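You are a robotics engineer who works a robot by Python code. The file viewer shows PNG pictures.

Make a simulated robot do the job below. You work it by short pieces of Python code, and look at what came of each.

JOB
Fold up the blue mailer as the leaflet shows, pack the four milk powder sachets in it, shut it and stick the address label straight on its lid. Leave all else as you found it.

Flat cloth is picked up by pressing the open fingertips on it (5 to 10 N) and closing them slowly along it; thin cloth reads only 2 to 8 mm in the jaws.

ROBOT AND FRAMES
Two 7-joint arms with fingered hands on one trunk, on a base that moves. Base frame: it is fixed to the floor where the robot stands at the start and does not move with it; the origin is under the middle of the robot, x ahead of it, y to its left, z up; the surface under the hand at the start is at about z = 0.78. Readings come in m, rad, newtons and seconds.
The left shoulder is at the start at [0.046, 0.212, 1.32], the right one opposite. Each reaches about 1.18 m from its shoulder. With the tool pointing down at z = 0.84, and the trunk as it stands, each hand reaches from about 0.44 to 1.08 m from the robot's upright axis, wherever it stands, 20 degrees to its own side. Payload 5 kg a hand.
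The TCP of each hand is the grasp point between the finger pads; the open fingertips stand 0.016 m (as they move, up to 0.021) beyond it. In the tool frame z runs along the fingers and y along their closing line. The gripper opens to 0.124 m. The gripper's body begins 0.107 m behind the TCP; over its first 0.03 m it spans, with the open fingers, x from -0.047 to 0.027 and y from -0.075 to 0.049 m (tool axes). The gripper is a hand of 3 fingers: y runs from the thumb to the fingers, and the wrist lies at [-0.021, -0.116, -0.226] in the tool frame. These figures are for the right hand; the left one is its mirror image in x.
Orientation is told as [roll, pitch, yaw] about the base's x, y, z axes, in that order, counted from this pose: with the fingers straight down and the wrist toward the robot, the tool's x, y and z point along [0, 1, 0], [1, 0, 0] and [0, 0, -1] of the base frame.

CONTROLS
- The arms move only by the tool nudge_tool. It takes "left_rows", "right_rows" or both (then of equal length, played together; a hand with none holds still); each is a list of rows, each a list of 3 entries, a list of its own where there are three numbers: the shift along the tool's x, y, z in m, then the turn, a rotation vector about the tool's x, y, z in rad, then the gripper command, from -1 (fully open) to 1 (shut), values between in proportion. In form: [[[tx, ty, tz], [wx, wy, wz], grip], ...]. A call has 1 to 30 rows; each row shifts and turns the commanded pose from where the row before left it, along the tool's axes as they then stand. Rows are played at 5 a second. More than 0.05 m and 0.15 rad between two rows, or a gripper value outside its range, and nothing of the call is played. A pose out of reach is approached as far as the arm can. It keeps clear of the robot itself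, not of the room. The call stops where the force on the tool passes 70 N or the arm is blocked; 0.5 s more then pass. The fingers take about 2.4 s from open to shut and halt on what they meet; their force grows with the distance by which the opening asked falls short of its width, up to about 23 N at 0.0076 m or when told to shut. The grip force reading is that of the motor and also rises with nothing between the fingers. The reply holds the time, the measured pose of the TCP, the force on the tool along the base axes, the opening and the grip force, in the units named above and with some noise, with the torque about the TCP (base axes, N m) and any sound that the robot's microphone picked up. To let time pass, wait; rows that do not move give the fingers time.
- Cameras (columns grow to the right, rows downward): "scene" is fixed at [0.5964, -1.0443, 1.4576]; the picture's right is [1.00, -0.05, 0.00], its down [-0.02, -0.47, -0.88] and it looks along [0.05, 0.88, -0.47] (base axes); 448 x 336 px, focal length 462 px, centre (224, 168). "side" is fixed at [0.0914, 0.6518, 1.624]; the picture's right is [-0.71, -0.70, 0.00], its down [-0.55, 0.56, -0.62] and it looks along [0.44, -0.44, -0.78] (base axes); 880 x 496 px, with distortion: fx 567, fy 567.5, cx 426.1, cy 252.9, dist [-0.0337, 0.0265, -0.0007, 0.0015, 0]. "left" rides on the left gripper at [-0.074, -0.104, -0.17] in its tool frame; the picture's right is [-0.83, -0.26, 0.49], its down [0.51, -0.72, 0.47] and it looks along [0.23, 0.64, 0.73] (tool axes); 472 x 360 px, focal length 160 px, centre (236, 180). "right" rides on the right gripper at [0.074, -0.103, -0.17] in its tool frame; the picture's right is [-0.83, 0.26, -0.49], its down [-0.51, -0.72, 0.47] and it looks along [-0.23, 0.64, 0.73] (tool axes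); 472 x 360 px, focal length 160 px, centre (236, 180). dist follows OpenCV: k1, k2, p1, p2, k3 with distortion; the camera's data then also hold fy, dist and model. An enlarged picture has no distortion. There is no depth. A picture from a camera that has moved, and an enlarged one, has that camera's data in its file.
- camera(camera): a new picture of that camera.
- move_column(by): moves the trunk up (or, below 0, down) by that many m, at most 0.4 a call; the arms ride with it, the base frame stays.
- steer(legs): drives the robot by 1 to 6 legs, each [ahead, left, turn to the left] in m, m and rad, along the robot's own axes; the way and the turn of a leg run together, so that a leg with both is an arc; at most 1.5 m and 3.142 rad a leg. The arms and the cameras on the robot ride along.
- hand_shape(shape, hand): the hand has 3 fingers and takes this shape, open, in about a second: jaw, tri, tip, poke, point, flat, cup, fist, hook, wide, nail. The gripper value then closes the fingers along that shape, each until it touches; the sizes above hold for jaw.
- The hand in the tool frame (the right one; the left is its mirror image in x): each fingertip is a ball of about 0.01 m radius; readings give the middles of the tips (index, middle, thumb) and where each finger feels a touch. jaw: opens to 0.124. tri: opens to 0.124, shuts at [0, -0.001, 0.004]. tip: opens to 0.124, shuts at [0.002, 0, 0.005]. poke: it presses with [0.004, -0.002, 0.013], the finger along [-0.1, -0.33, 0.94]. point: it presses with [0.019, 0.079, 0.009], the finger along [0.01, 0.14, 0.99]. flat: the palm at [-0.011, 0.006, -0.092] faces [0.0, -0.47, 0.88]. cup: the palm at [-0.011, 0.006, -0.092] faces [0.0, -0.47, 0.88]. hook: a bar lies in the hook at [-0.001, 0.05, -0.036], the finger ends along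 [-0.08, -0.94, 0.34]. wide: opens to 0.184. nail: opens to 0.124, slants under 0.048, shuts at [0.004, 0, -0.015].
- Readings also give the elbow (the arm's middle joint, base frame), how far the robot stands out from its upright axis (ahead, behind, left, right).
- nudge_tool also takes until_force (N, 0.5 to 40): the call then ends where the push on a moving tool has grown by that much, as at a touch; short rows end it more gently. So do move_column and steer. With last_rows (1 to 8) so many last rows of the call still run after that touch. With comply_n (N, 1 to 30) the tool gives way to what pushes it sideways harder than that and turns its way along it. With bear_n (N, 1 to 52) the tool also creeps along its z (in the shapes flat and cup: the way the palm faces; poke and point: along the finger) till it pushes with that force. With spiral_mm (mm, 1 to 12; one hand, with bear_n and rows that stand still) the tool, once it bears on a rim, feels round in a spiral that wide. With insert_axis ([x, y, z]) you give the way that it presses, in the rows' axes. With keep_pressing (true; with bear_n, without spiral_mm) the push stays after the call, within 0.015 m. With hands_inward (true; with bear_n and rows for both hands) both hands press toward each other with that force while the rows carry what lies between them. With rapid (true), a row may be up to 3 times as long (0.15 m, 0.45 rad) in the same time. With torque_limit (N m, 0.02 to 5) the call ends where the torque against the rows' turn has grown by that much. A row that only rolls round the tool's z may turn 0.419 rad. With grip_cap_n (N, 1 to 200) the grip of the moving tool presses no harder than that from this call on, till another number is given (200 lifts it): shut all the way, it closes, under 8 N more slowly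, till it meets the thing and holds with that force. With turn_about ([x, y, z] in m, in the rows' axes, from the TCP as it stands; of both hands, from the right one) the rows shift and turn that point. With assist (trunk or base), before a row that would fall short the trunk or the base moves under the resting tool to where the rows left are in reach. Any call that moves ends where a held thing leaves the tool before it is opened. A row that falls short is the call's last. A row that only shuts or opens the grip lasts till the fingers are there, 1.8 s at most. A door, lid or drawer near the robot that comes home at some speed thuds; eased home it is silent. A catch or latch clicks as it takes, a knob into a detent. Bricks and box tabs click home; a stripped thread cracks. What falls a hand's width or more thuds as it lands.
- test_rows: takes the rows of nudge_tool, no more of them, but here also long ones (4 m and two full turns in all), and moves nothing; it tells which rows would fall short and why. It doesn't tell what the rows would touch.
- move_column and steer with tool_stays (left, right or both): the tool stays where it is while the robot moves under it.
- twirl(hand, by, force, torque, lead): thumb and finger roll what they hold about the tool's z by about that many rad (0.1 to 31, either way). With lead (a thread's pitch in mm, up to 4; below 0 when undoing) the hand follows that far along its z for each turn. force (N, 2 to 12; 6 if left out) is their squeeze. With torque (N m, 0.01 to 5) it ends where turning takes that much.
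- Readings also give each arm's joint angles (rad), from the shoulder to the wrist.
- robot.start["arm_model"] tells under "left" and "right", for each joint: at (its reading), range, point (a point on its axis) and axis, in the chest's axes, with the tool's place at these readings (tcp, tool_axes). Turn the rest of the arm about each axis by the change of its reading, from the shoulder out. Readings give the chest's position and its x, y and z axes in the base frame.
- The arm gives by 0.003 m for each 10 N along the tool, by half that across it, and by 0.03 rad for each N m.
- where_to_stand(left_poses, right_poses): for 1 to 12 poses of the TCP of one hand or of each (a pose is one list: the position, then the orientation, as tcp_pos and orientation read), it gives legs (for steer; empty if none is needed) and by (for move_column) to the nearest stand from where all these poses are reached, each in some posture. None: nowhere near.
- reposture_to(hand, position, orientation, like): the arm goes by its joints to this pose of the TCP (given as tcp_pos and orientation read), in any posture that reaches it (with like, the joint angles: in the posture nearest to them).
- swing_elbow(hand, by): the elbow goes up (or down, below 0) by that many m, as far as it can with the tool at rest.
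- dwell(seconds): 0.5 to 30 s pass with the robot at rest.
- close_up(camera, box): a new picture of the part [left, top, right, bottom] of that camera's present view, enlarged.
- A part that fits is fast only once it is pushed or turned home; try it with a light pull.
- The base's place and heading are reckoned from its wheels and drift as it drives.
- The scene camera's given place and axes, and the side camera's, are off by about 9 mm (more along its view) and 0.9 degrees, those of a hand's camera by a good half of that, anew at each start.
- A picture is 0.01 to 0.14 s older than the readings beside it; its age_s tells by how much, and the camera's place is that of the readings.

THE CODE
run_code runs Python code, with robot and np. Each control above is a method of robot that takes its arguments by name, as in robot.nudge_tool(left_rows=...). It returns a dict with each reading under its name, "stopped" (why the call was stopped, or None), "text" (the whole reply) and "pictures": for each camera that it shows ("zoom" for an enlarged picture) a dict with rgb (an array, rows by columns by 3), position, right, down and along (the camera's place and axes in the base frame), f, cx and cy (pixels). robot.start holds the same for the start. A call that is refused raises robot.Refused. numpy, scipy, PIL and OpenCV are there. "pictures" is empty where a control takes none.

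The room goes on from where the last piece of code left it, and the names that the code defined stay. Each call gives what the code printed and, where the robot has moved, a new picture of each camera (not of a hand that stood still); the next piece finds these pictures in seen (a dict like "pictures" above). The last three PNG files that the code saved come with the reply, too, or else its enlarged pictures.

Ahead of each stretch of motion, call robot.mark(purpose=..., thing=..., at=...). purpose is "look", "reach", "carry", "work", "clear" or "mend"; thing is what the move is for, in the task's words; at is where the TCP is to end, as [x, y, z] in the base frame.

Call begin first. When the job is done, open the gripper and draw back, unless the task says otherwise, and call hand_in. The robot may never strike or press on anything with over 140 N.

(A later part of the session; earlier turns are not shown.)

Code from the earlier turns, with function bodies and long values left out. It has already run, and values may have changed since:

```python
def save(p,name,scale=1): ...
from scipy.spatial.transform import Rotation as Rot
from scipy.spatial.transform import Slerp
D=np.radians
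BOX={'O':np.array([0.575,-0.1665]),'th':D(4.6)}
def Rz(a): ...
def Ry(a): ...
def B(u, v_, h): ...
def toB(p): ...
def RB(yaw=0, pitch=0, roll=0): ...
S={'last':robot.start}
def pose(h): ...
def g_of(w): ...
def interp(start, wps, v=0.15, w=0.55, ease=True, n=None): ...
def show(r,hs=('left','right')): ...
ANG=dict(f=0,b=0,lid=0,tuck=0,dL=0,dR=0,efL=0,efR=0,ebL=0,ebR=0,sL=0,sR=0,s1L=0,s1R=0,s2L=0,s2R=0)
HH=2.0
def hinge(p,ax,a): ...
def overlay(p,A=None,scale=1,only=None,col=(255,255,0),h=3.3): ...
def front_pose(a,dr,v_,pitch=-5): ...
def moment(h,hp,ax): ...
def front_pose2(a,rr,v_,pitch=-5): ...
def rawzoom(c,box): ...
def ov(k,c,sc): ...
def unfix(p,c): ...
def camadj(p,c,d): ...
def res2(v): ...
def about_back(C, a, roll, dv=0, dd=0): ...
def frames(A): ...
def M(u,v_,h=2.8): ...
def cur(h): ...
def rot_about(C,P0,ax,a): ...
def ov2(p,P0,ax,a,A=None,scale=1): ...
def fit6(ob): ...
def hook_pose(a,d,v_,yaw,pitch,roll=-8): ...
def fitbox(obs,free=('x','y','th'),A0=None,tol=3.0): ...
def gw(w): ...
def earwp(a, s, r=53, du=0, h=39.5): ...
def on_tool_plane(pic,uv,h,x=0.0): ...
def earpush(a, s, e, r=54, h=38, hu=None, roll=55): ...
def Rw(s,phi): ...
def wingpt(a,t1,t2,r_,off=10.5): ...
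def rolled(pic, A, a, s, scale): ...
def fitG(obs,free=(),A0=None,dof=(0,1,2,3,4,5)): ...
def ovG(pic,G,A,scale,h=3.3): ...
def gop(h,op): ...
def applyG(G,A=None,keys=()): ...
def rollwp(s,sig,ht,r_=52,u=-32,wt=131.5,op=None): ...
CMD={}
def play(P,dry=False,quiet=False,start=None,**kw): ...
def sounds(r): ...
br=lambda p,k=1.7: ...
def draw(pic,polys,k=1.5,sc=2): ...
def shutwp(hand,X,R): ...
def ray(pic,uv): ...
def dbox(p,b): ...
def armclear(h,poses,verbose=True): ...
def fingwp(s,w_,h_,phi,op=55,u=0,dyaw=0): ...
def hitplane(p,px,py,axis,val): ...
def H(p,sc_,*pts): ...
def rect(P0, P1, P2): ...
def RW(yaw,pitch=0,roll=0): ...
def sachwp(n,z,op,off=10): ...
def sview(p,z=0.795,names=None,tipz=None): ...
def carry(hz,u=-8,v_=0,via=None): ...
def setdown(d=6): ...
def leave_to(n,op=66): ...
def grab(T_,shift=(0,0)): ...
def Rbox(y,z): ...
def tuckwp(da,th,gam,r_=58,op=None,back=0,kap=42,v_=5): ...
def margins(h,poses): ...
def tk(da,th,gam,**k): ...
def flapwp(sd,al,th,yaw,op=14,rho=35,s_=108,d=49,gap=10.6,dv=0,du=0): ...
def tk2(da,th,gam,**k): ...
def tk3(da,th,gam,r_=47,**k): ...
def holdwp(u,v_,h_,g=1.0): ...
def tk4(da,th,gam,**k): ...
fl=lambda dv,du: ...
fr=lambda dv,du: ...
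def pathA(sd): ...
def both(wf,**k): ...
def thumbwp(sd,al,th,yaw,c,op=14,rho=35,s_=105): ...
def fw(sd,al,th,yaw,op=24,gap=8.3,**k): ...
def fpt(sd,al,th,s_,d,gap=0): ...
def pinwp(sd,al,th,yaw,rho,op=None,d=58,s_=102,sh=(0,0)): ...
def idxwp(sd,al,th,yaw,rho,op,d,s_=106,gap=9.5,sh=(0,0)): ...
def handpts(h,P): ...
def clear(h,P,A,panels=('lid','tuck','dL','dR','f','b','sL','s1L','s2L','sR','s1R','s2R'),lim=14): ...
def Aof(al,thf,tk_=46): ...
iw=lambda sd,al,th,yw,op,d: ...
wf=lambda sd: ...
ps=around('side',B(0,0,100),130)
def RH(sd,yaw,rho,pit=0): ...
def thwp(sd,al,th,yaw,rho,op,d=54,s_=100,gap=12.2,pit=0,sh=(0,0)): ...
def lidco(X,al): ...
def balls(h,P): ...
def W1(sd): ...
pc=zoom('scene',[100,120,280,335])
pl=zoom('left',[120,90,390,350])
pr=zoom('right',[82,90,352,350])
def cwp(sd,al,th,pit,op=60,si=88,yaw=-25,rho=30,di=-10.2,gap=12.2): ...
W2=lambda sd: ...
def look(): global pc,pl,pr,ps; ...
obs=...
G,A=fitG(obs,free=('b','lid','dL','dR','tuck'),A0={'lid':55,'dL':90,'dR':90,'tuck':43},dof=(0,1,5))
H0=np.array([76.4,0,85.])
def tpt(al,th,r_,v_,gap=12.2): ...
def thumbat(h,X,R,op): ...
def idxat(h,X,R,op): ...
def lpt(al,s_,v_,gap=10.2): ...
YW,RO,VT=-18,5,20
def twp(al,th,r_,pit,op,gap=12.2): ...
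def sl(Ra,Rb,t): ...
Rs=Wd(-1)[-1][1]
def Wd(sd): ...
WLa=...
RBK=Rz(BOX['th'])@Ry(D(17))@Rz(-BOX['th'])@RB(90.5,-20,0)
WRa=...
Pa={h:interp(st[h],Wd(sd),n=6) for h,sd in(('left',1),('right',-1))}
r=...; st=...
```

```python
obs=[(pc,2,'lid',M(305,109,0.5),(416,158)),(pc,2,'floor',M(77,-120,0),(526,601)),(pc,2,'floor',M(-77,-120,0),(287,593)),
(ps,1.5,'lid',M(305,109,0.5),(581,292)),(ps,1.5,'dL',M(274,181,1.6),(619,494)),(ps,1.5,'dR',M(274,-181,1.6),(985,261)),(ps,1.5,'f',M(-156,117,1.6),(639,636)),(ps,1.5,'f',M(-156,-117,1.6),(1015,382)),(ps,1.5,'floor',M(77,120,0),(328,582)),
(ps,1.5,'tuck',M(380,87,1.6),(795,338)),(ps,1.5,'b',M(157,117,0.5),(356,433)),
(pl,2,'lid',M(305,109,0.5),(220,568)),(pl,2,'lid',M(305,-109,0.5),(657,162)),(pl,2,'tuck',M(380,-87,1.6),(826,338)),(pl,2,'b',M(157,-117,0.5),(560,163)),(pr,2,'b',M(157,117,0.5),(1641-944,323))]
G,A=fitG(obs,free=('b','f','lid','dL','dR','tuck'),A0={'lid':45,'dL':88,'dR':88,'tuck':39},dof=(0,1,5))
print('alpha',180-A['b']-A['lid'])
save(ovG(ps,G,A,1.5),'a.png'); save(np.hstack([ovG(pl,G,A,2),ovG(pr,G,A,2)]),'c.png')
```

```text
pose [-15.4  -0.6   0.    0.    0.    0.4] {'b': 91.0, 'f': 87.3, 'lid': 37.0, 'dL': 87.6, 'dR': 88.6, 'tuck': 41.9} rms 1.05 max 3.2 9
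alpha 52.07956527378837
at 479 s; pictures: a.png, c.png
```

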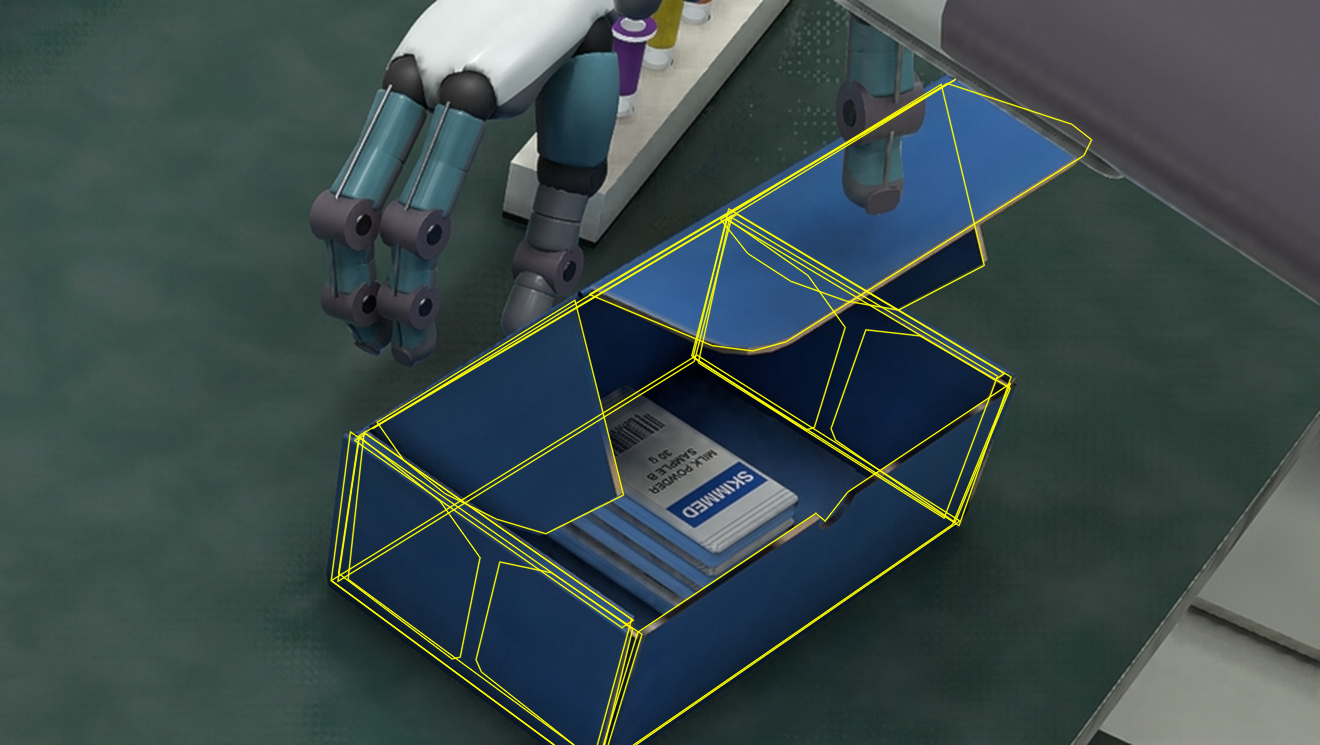

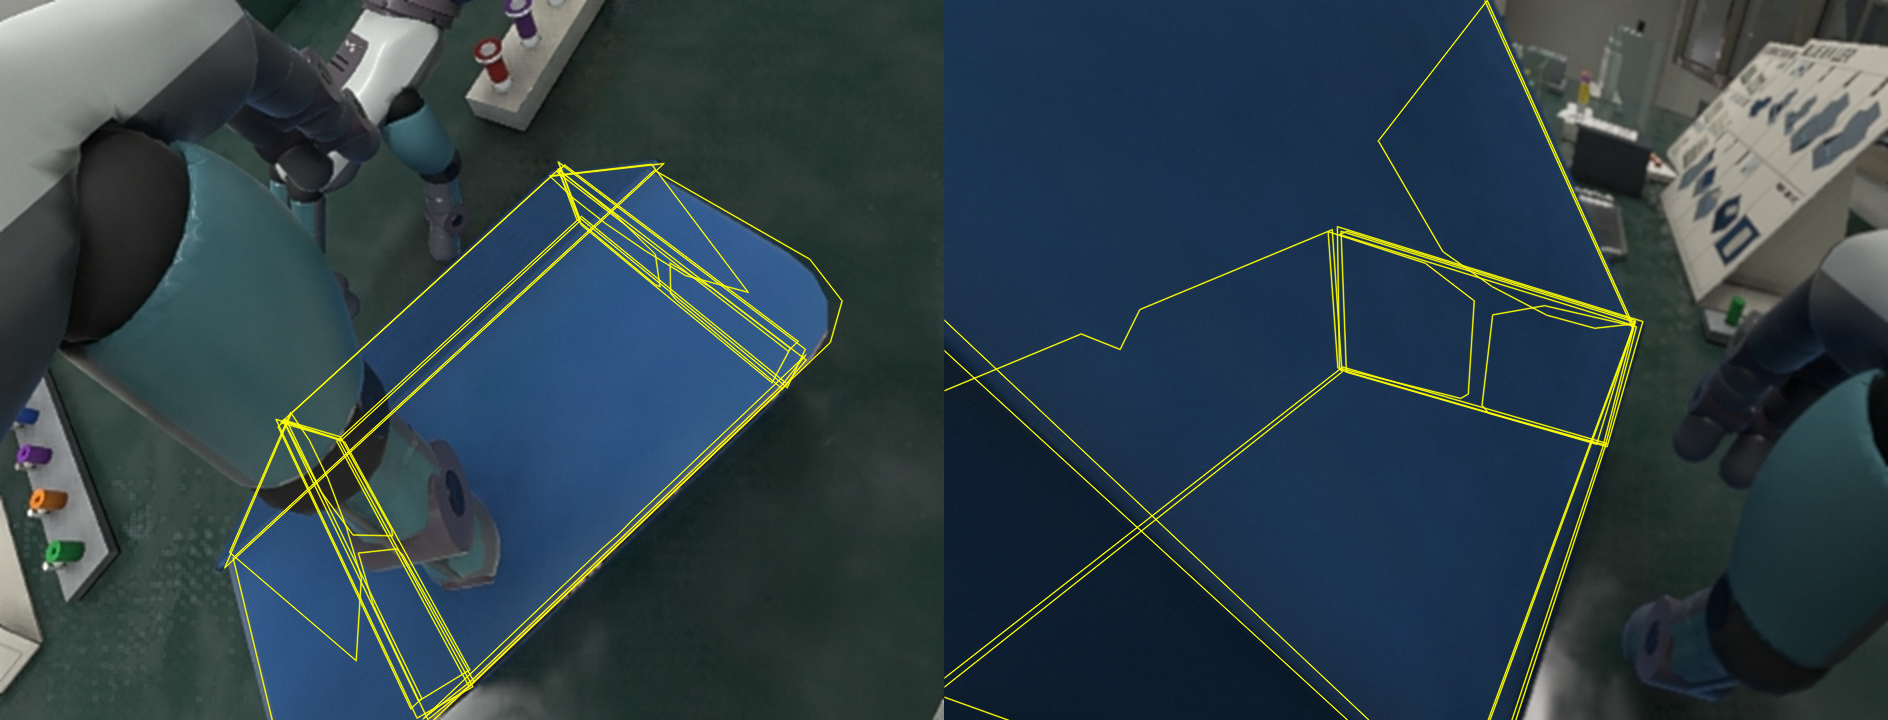

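```python
applyG(G); ANG['b']=90.3; ANG['tuck']=42
RBK=Rz(BOX['th'])@Ry(D(17))@Rz(-BOX['th'])@RB(90.5,-20,0)
wb=idxat('right',(87.8,44,74),RBK,60); print([b.round(1) for b in balls('right',wb)],clear('right',wb,Aof(30,89,60),lim=12))
T1=[(52,42,61,0,120),(41,44,61,0,120),(32,51,60,0,120),(27.5,61,58,1,120),(27.5,73,56,3,120)]
st={h:CMD[h] for h in('left','right')}
PL=interp(st['left'],[twp(*x) for x in T1],n=17)
PR=interp(st['right'],[wb],n=7); PR+=[PR[-1]]*(len(PL)-len(PR))
margins('left',PL[::4])
robot.mark(purpose='work',thing='tuck of the blue mailer',at=PL[-1][0].tolist())
r=play({'left':PL,'right':PR},start=st)
look()
```

```text
[array([87.8, 44. , 74. ]), array([111.2,  44.8,  66.8]), array([ 88.8, -32.3,  46.1])] {'index-lid': 4, 'thumb-lid': 9, 'index-b': 0, 'thumb-b': 0}
   [ -1.  -1. 239.] q [ 1.98  0.15 -2.05  1.96  0.85 -0.98  1.78] min margin 0.51 2 err 0.0 elbow [0.49 0.25 1.45] wrist [ 0.46 -0.14  1.24]
   [-17.  -2. 212.] q [ 1.94  0.14 -2.07  1.98  0.79 -1.01  1.83] min margin 0.49 2 err 0.0 elbow [0.49 0.25 1.43] wrist [ 0.44 -0.14  1.21]
   [-35.  -2. 184.] q [ 1.89  0.13 -2.09  1.99  0.72 -1.04  1.88] min margin 0.47 2 err 0.0 elbow [0.5  0.24 1.41] wrist [ 0.42 -0.14  1.19]
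   [-43.  -2. 152.] q [ 1.84  0.12 -2.12  1.98  0.65 -1.05  1.92] min margin 0.44 2 err 0.0 elbow [0.5  0.24 1.38] wrist [ 0.41 -0.13  1.15]
   [-36.  -2. 129.] q [ 1.8   0.1  -2.15  1.96  0.56 -1.07  1.95] min margin 0.42 2 err 0.0 elbow [0.5  0.23 1.36] wrist [ 0.41 -0.13  1.13]
t 482.8 stopped: None
  left box [-38.   -3.2 129.6] ori [ -4.1  -2.5 -22.7] F(box) [-1.4 -0.8  1.2] w 0.113 gf 0.1 idx [ 24.8 -32.9 127.9] thumb [-103.3   16.   123.5]
    touch [None, None, [-97.5, 16.7, 117.4]]
  right box [91.4  6.  61.8] ori [ 18.1 -19.   79.5] F(box) [ 2.1 -0.3 -0.2] w 0.0599 gf 0.0 idx [86.3 44.3 71.5] thumb [ 87.2 -32.2  45.5]
    touch [[76.7, 44.0, 72.7], None, [77.8, -31.9, 45.4]]
at 484 s; pictures: scene, right, left, side, a.png, b.png, c.png
```

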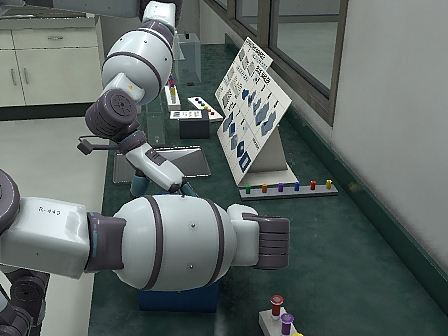

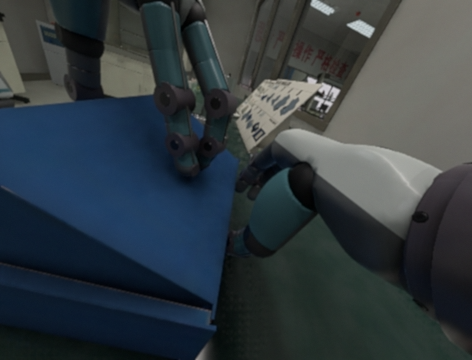

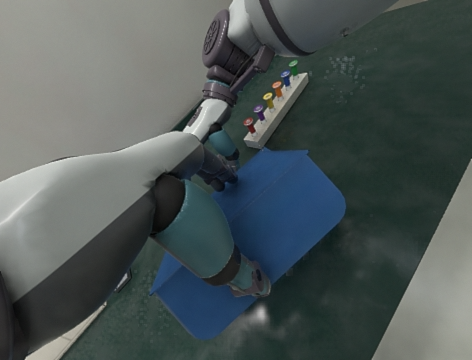

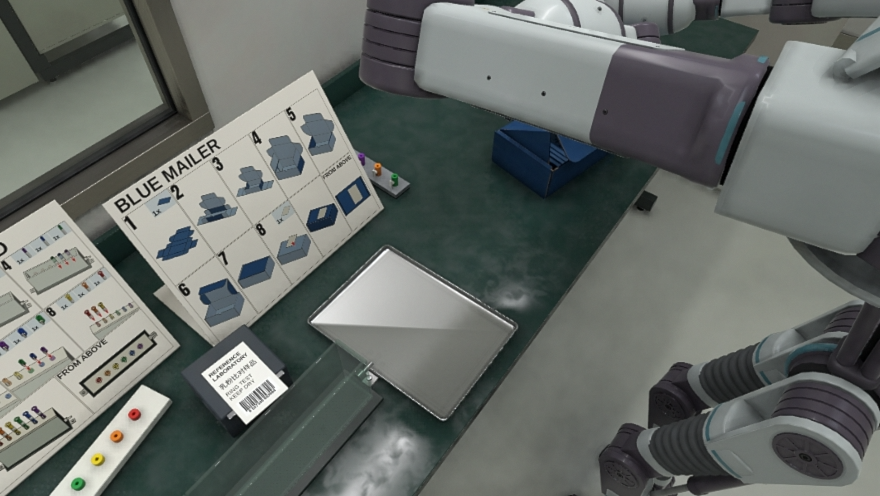

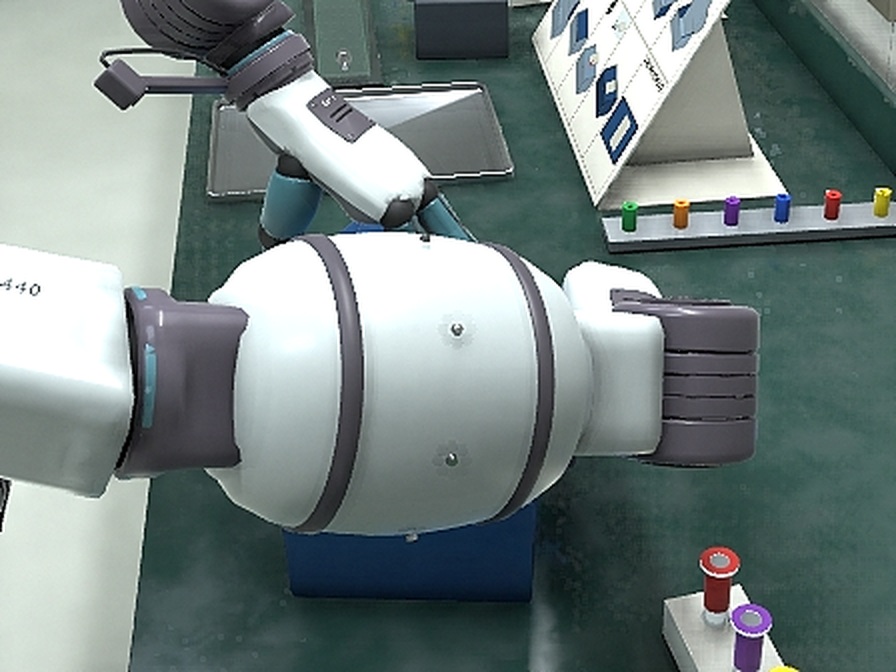

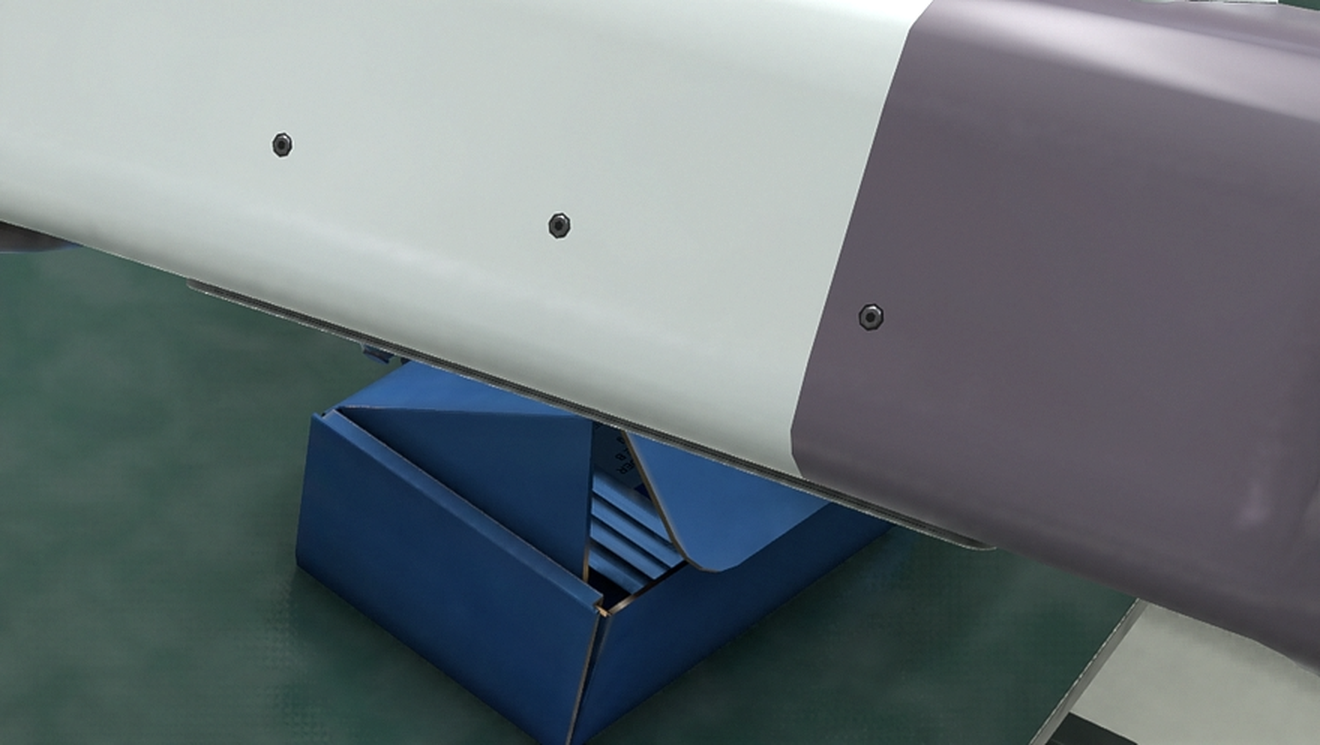

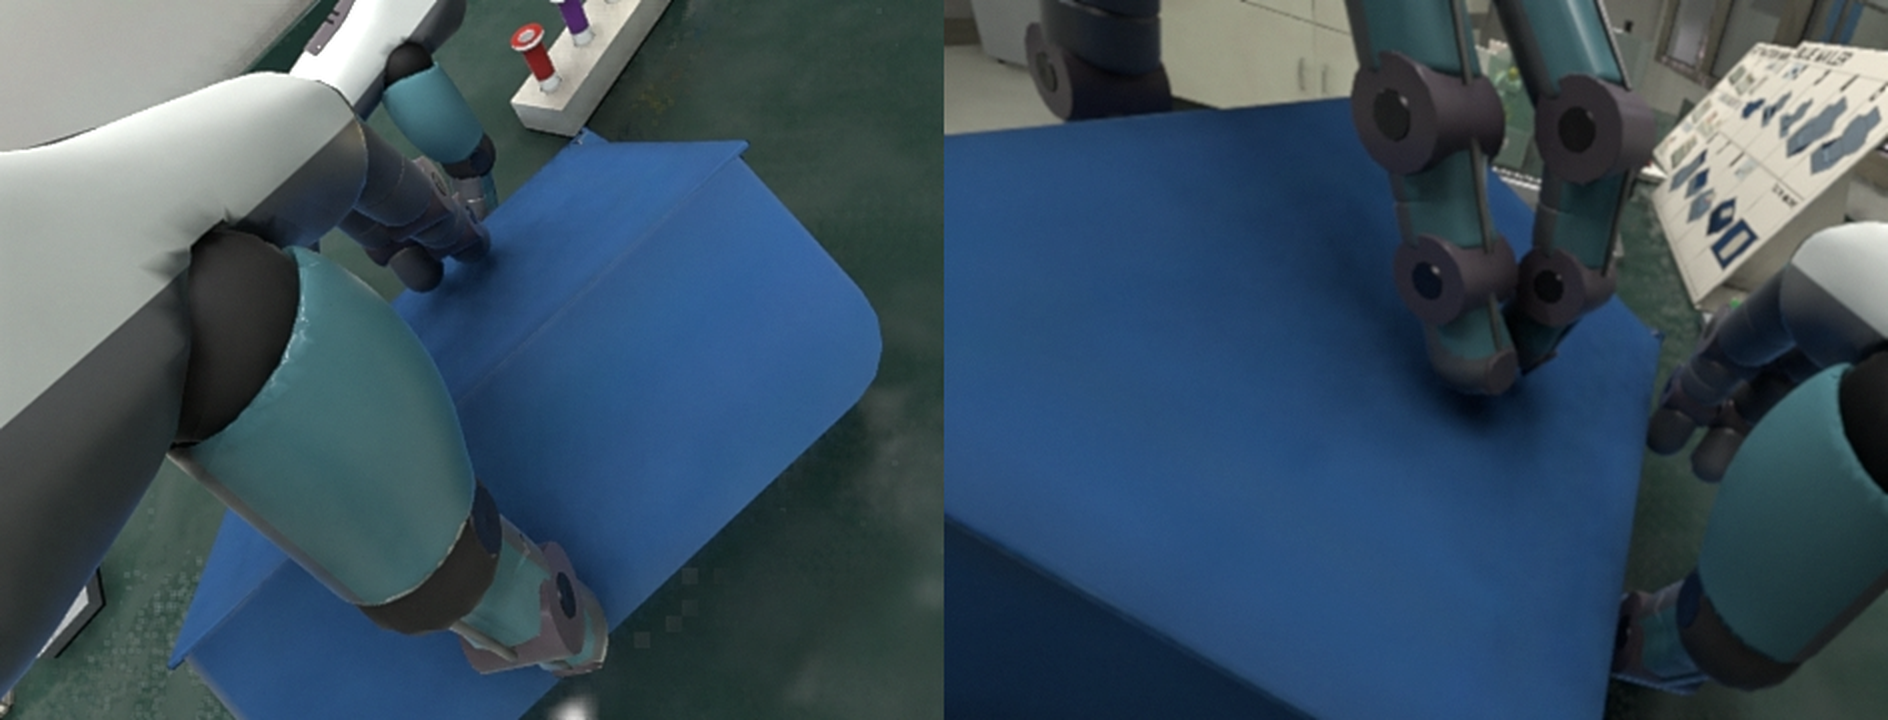

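```python
obs=[(pc,2,'floor',M(77,-120,0),(532,602)),(pc,2,'floor',M(-77,-120,0),(292,594)),
(ps,1.5,'f',M(-156,117,1.6),(607,614)),(ps,1.5,'floor',M(77,120,0),(297,562)),
(ps,1.5,'tuck',M(380,87,1.6),(737,566)),(ps,1.5,'tuck',M(362,105,1.6),(685,560)),(ps,1.5,'b',M(157,117,0.5),(322,411)),
(pl,2,'lid',M(305,109,0.5),(170,666)),(pl,2,'lid',M(305,-109,0.5),(746,144)),(pl,2,'tuck',M(380,-87,1),(877,375)),(pl,2,'b',M(157,-117,0.5),(584,130)),(pr,2,'b',M(157,117,0.5),(1663-944,335))]
G,A=fitG(obs,free=('b','f','lid','tuck'),A0={'lid':62,'dL':89,'dR':89,'tuck':70},dof=(0,1,5))
print('alpha',180-A['b']-A['lid'])
T=frames(A); 
for nm,pn,X in(('hinge','lid',M(157,0,1.65)),('ridge','lid',M(305,0,1.65)),('tip','tuck',M(380,0,1.65)),('ftop','f',M(-156,20,1.65))): print(nm,(G@T[pn]@np.r_[X,1])[:3].round(1))
print('r',np.linalg.norm((toB(pose('left')[0]+pose('left')[1]@np.array(r['left_touch'][2]))-(G@T['lid']@np.r_[M(305,0,1.65),1])[:3]-[0,0,2])[[0,2]]))
save(ovG(ps,G,A,1.5),'a.png'); save(np.hstack([ovG(pl,G,A,2),ovG(pr,G,A,2)]),'c.png'); print(HH)
```

```text
pose [ 3.2 -0.5  0.   0.   0.   0. ] {'b': 91.9, 'f': 86.8, 'lid': 58.3, 'tuck': 70.4} rms 1.61 max 4.9 9
alpha 29.73667522662838
hinge [77.  -0.5 83.7]
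ridge [-52.2  -0.6 157.4]
tip [-109.8   -0.6  108.3]
ftop [-78.1  19.5  82.3]
r 61.85580804818838
2.0
at 484 s; pictures: a.png, c.png
```

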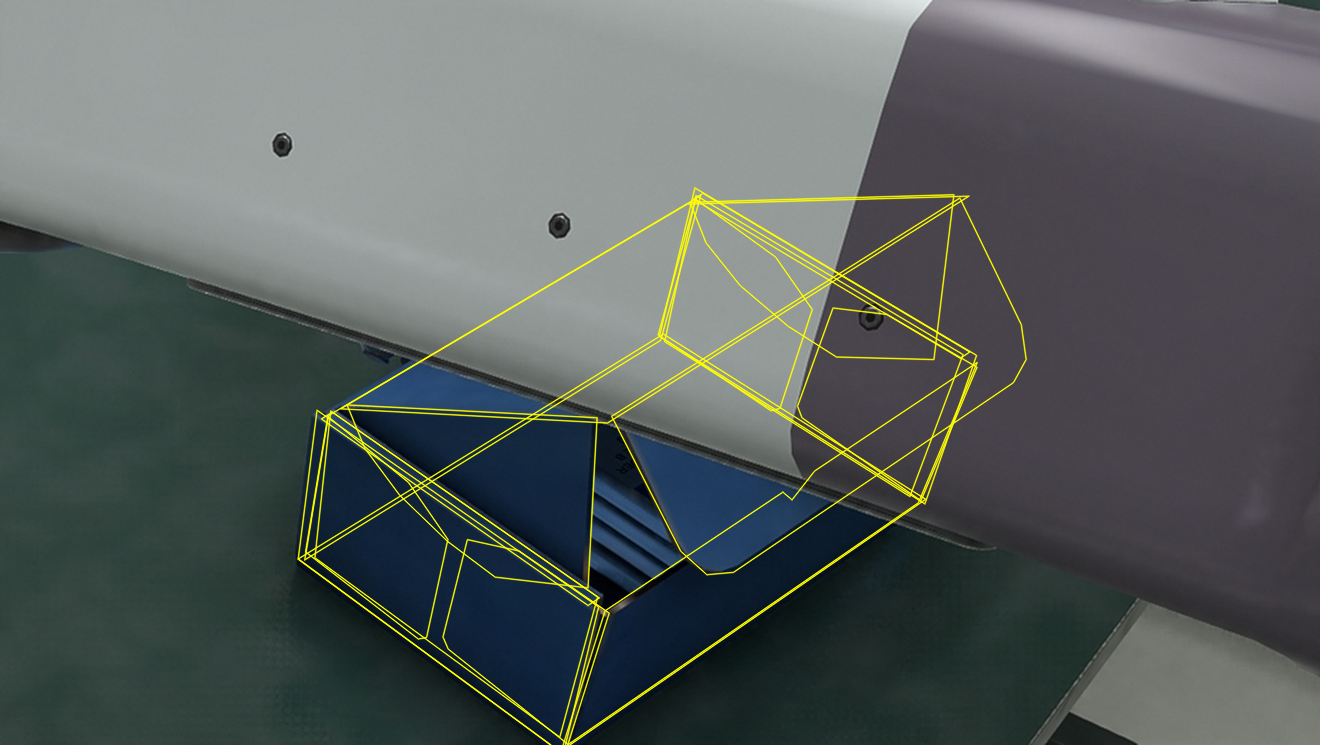

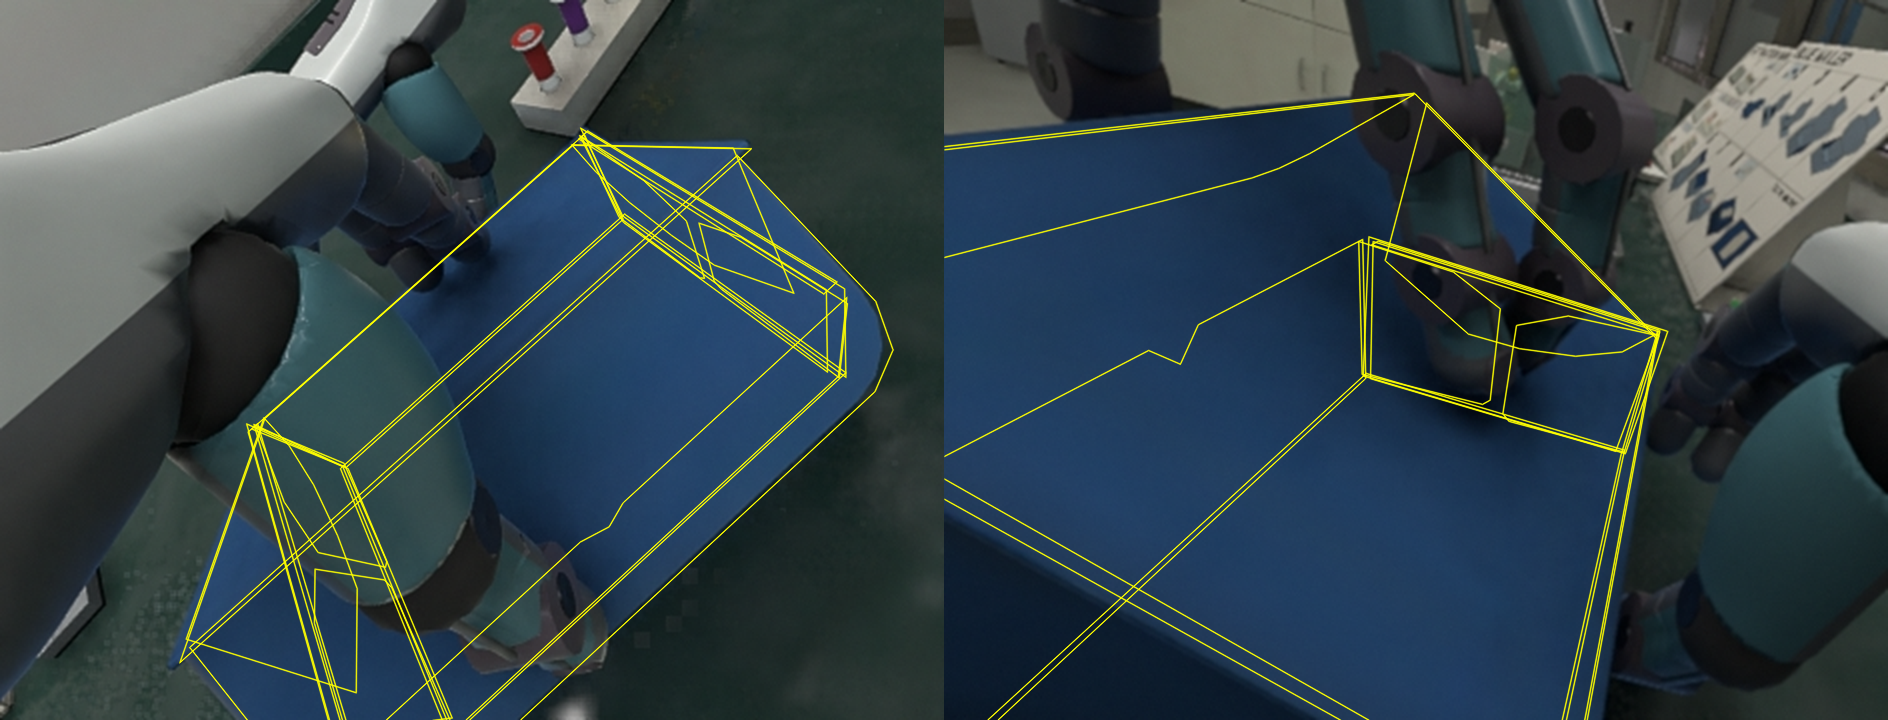

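```python
H0=np.array([76.2,0,85.]); print(balls('left',CMD['left'])[2].round(1),tpt(29,72.5,60,20,11).round(1))
T2=[(31.5,86,60,9,108),(34.5,99,59,15,96),(34,107,58,17,88)]
W=[twp(*x,gap=11) for x in T2]
for x,w in zip(T2,W): print(x,[b.round(0) for b in balls('left',w)],clear('left',w,Aof(x[0],89,x[1]),lim=12),'tip',tpt(x[0],x[1],75.4,0,0).round(0))
PL=interp(CMD['left'],W,n=11); margins('left',PL[::5])
robot.mark(purpose='work',thing='tuck of the blue mailer',at=PL[-1][0].tolist())
r=play({'left':PL},start={'left':CMD['left']}); show(r,('right',))
look()
```

```text
[-103.5   20.   122.3] [-105.    20.   123.8]
(31.5, 86, 60, 9, 108) [array([ 24., -28., 138.]), array([ 32.,  -5., 137.]), array([-94.,  20., 120.])] {'index-lid': 7, 'middle-lid': 10, 'thumb-tuck': -2} tip [-94.   0. 101.]
(34.5, 99, 59, 15, 96) [array([ 23., -24., 148.]), array([ 32.,  -1., 148.]), array([-82.,  20., 121.])] {'index-lid': 10, 'thumb-tuck': -2} tip [-79.   0. 101.]
(34, 107, 58, 17, 88) [array([ 22., -22., 145.]), array([ 30.,   1., 145.]), array([-75.,  20., 116.])] {'index-lid': 8, 'thumb-tuck': -2} tip [-69.   0.  96.]
   [-36.  -2. 130.] q [ 1.65  0.19 -2.    1.96  0.51 -1.17  1.78] min margin 0.55 3 err 0.0001 elbow [0.49 0.27 1.29] wrist [ 0.41 -0.13  1.13]
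   [-31.   1. 137.] q [ 1.64  0.18 -2.03  2.    0.34 -1.27  1.84] min margin 0.51 3 err 0.0 elbow [0.49 0.26 1.29] wrist [ 0.38 -0.13  1.11]
   [-25.   3. 135.] q [ 1.63  0.17 -2.06  2.01  0.23 -1.32  1.87] min margin 0.5 2 err 0.0 elbow [0.49 0.26 1.28] wrist [ 0.37 -0.13  1.1 ]
t 486.9 stopped: None
  left box [-27.3   3.1 135.1] ori [  0.2 -16.  -23.3] F(box) [-3.1  0.   0.5] w 0.1056 gf 4.5 idx [ 24.8 -22.3 145.5] thumb [-83.4  21.6 114.3]
    touch [None, None, [-74.5, 20.7, 110.0]]
t 486.9 stopped: None
  right box [91.9  5.8 61.4] ori [ 18.1 -19.   79.6] F(box) [ 3.  -0.3 -0.6] w 0.0599 gf 0.0 idx [87.6 44.9 72.6] thumb [ 86.4 -31.3  44.7]
    touch [[78.3, 44.5, 72.5], None, [78.8, -30.4, 45.1]]
at 491 s; pictures: scene, left, side, a.png, b.png, c.png
```

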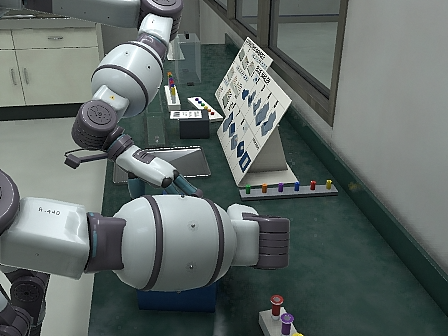

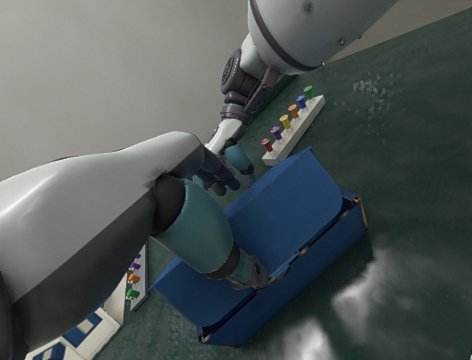

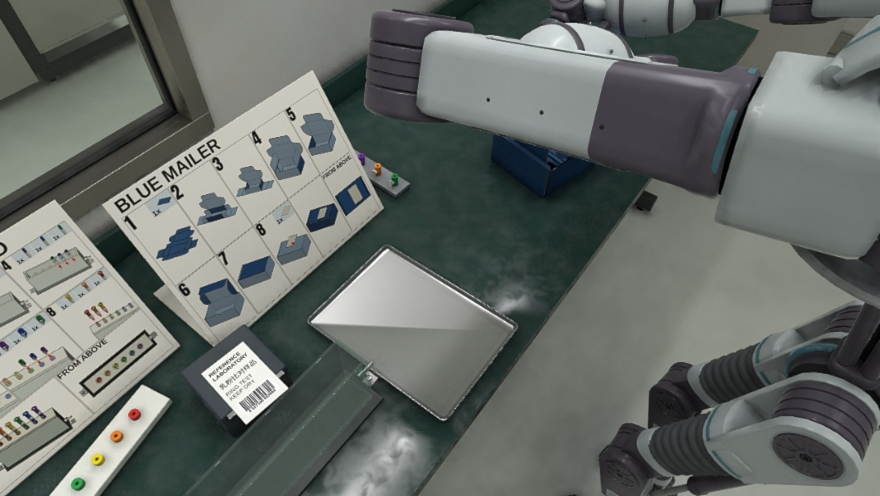

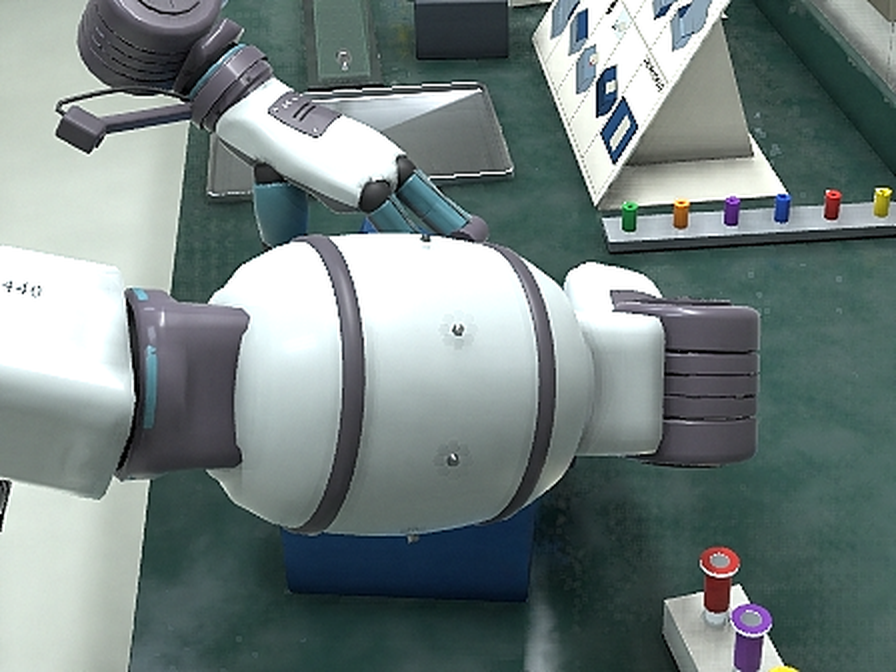

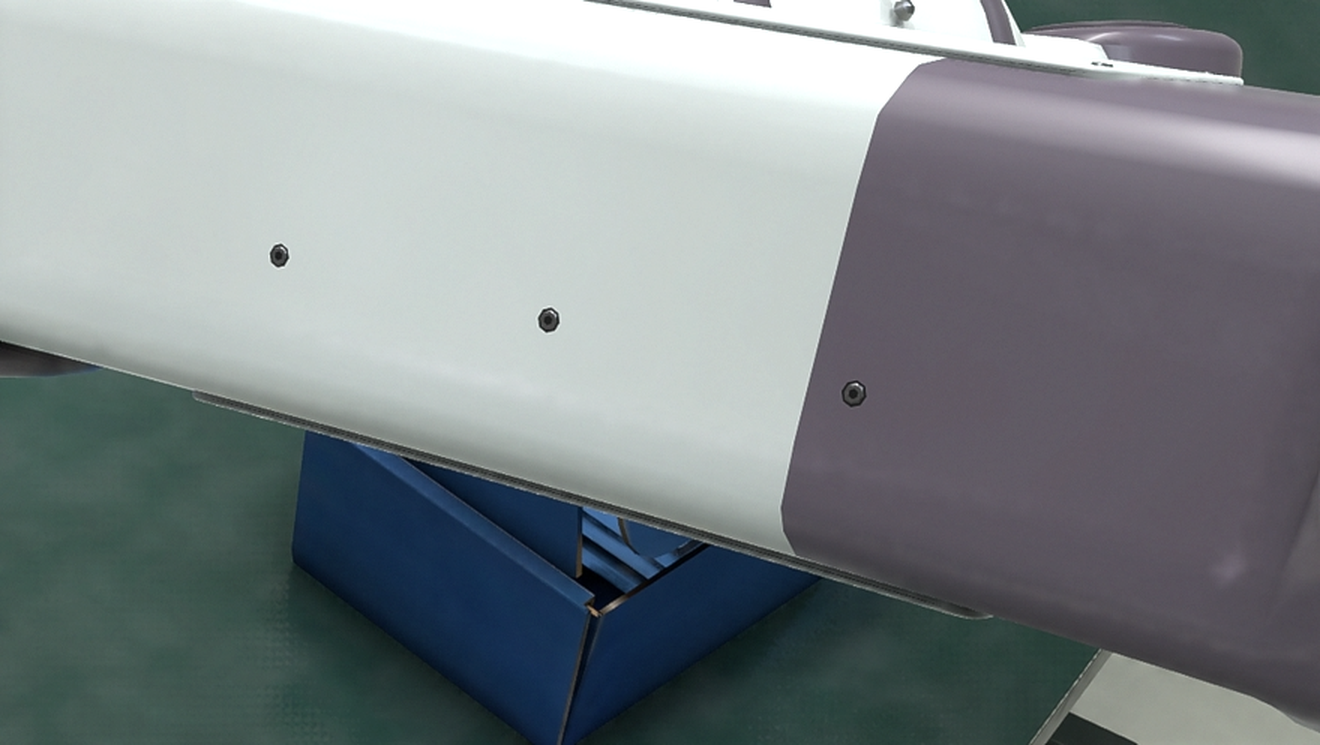

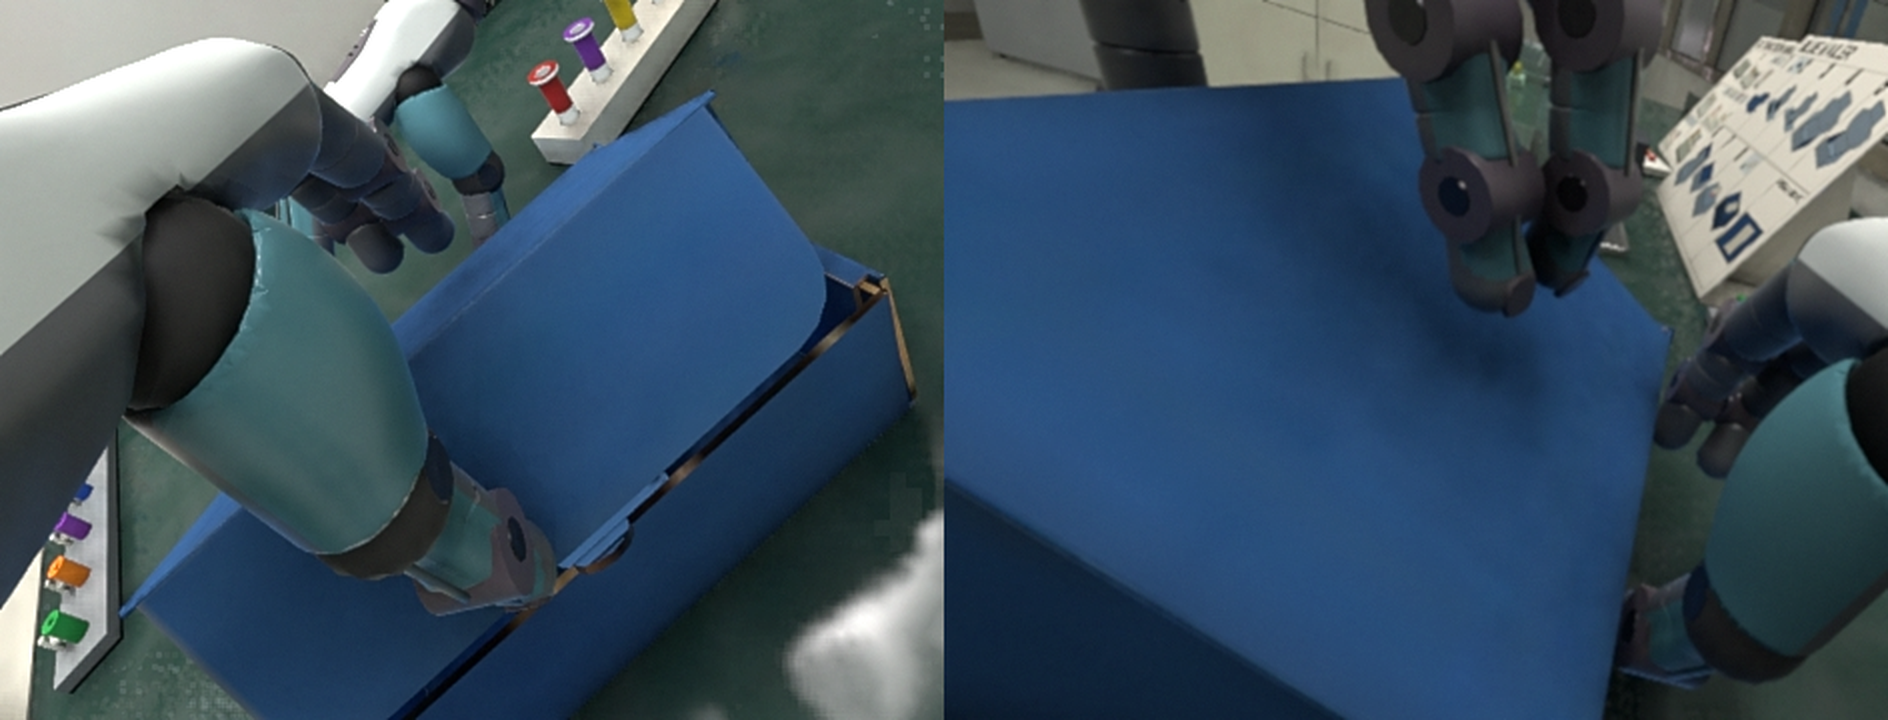

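```python
obs=[(pc,2,'floor',M(77,-120,0),(528,600)),(pc,2,'floor',M(-77,-120,0),(288,592)),
(ps,1.5,'f',M(-156,117,1.6),(603,615)),(ps,1.5,'floor',M(77,120,0),(293,560)),(ps,1.5,'dL',M(274,181,1.6),(579,576)),
(ps,1.5,'tuck',M(375,99,1.6),(641,555)),(ps,1.5,'tuck',M(362,105,1.6),(626,545)),
(pl,2,'lid',M(305,109,0.5),(122,613)),(pl,2,'lid',M(305,-109,0.5),(713,92)),(pl,2,'tuck',M(380,-87,1),(800,349)),(pl,2,'tuck',M(362,-105,1),(820,262)),(pl,2,'f',M(-156,-117,1.6),(885,291)),(pl,2,'floor',M(-77,-120,0),(913,401)),(pr,2,'b',M(157,117,0.5),(1670-944,331))]
G,A=fitG(obs,free=('b','f','lid','tuck'),A0={'lid':56,'dL':89,'dR':89,'tuck':98},dof=(0,1,5))
def rep(G,A):
    print('alpha',180-A['b']-A['lid']); T=frames(A)
    for nm,pn,X in(('hinge','lid',M(157,0,1.65)),('ridge','lid',M(305,0,1.65)),('tip','tuck',M(380,0,1.65)),('ftop','f',M(-156,20,1.65))): print(nm,(G@T[pn]@np.r_[X,1])[:3].round(1))
rep(G,A)
save(ovG(ps,G,A,1.5),'a.png'); save(np.hstack([ovG(pl,G,A,2),ovG(pr,G,A,2)]),'c.png')
r=robot.camera(camera='left'); show(r); print(r['left_fingertips'])
```

```text
pose [ 2.6  1.3  0.   0.   0.  -0.6] {'b': 91.1, 'f': 86.6, 'lid': 57.3, 'tuck': 97.6} rms 1.38 max 4.0 5
alpha 31.595502422318468
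hinge [77.6  0.5 83.7]
ridge [-49.1   1.9 161.6]
tip [-80.3   2.2  92.6]
ftop [-78.6  22.3  82.2]
Traceback (most recent call last):
  File "code224", line 11, in <module>
    r=robot.camera(camera='left'); show(r); print(r['left_fingertips'])
                                   ~~~~^^^
  File "code15", line 4, in show
    print('t',r['clock'],'stopped:',r['stopped'])
              ~^^^^^^^^^
KeyError: 'clock'
at 493 s; pictures: a.png, c.png
```

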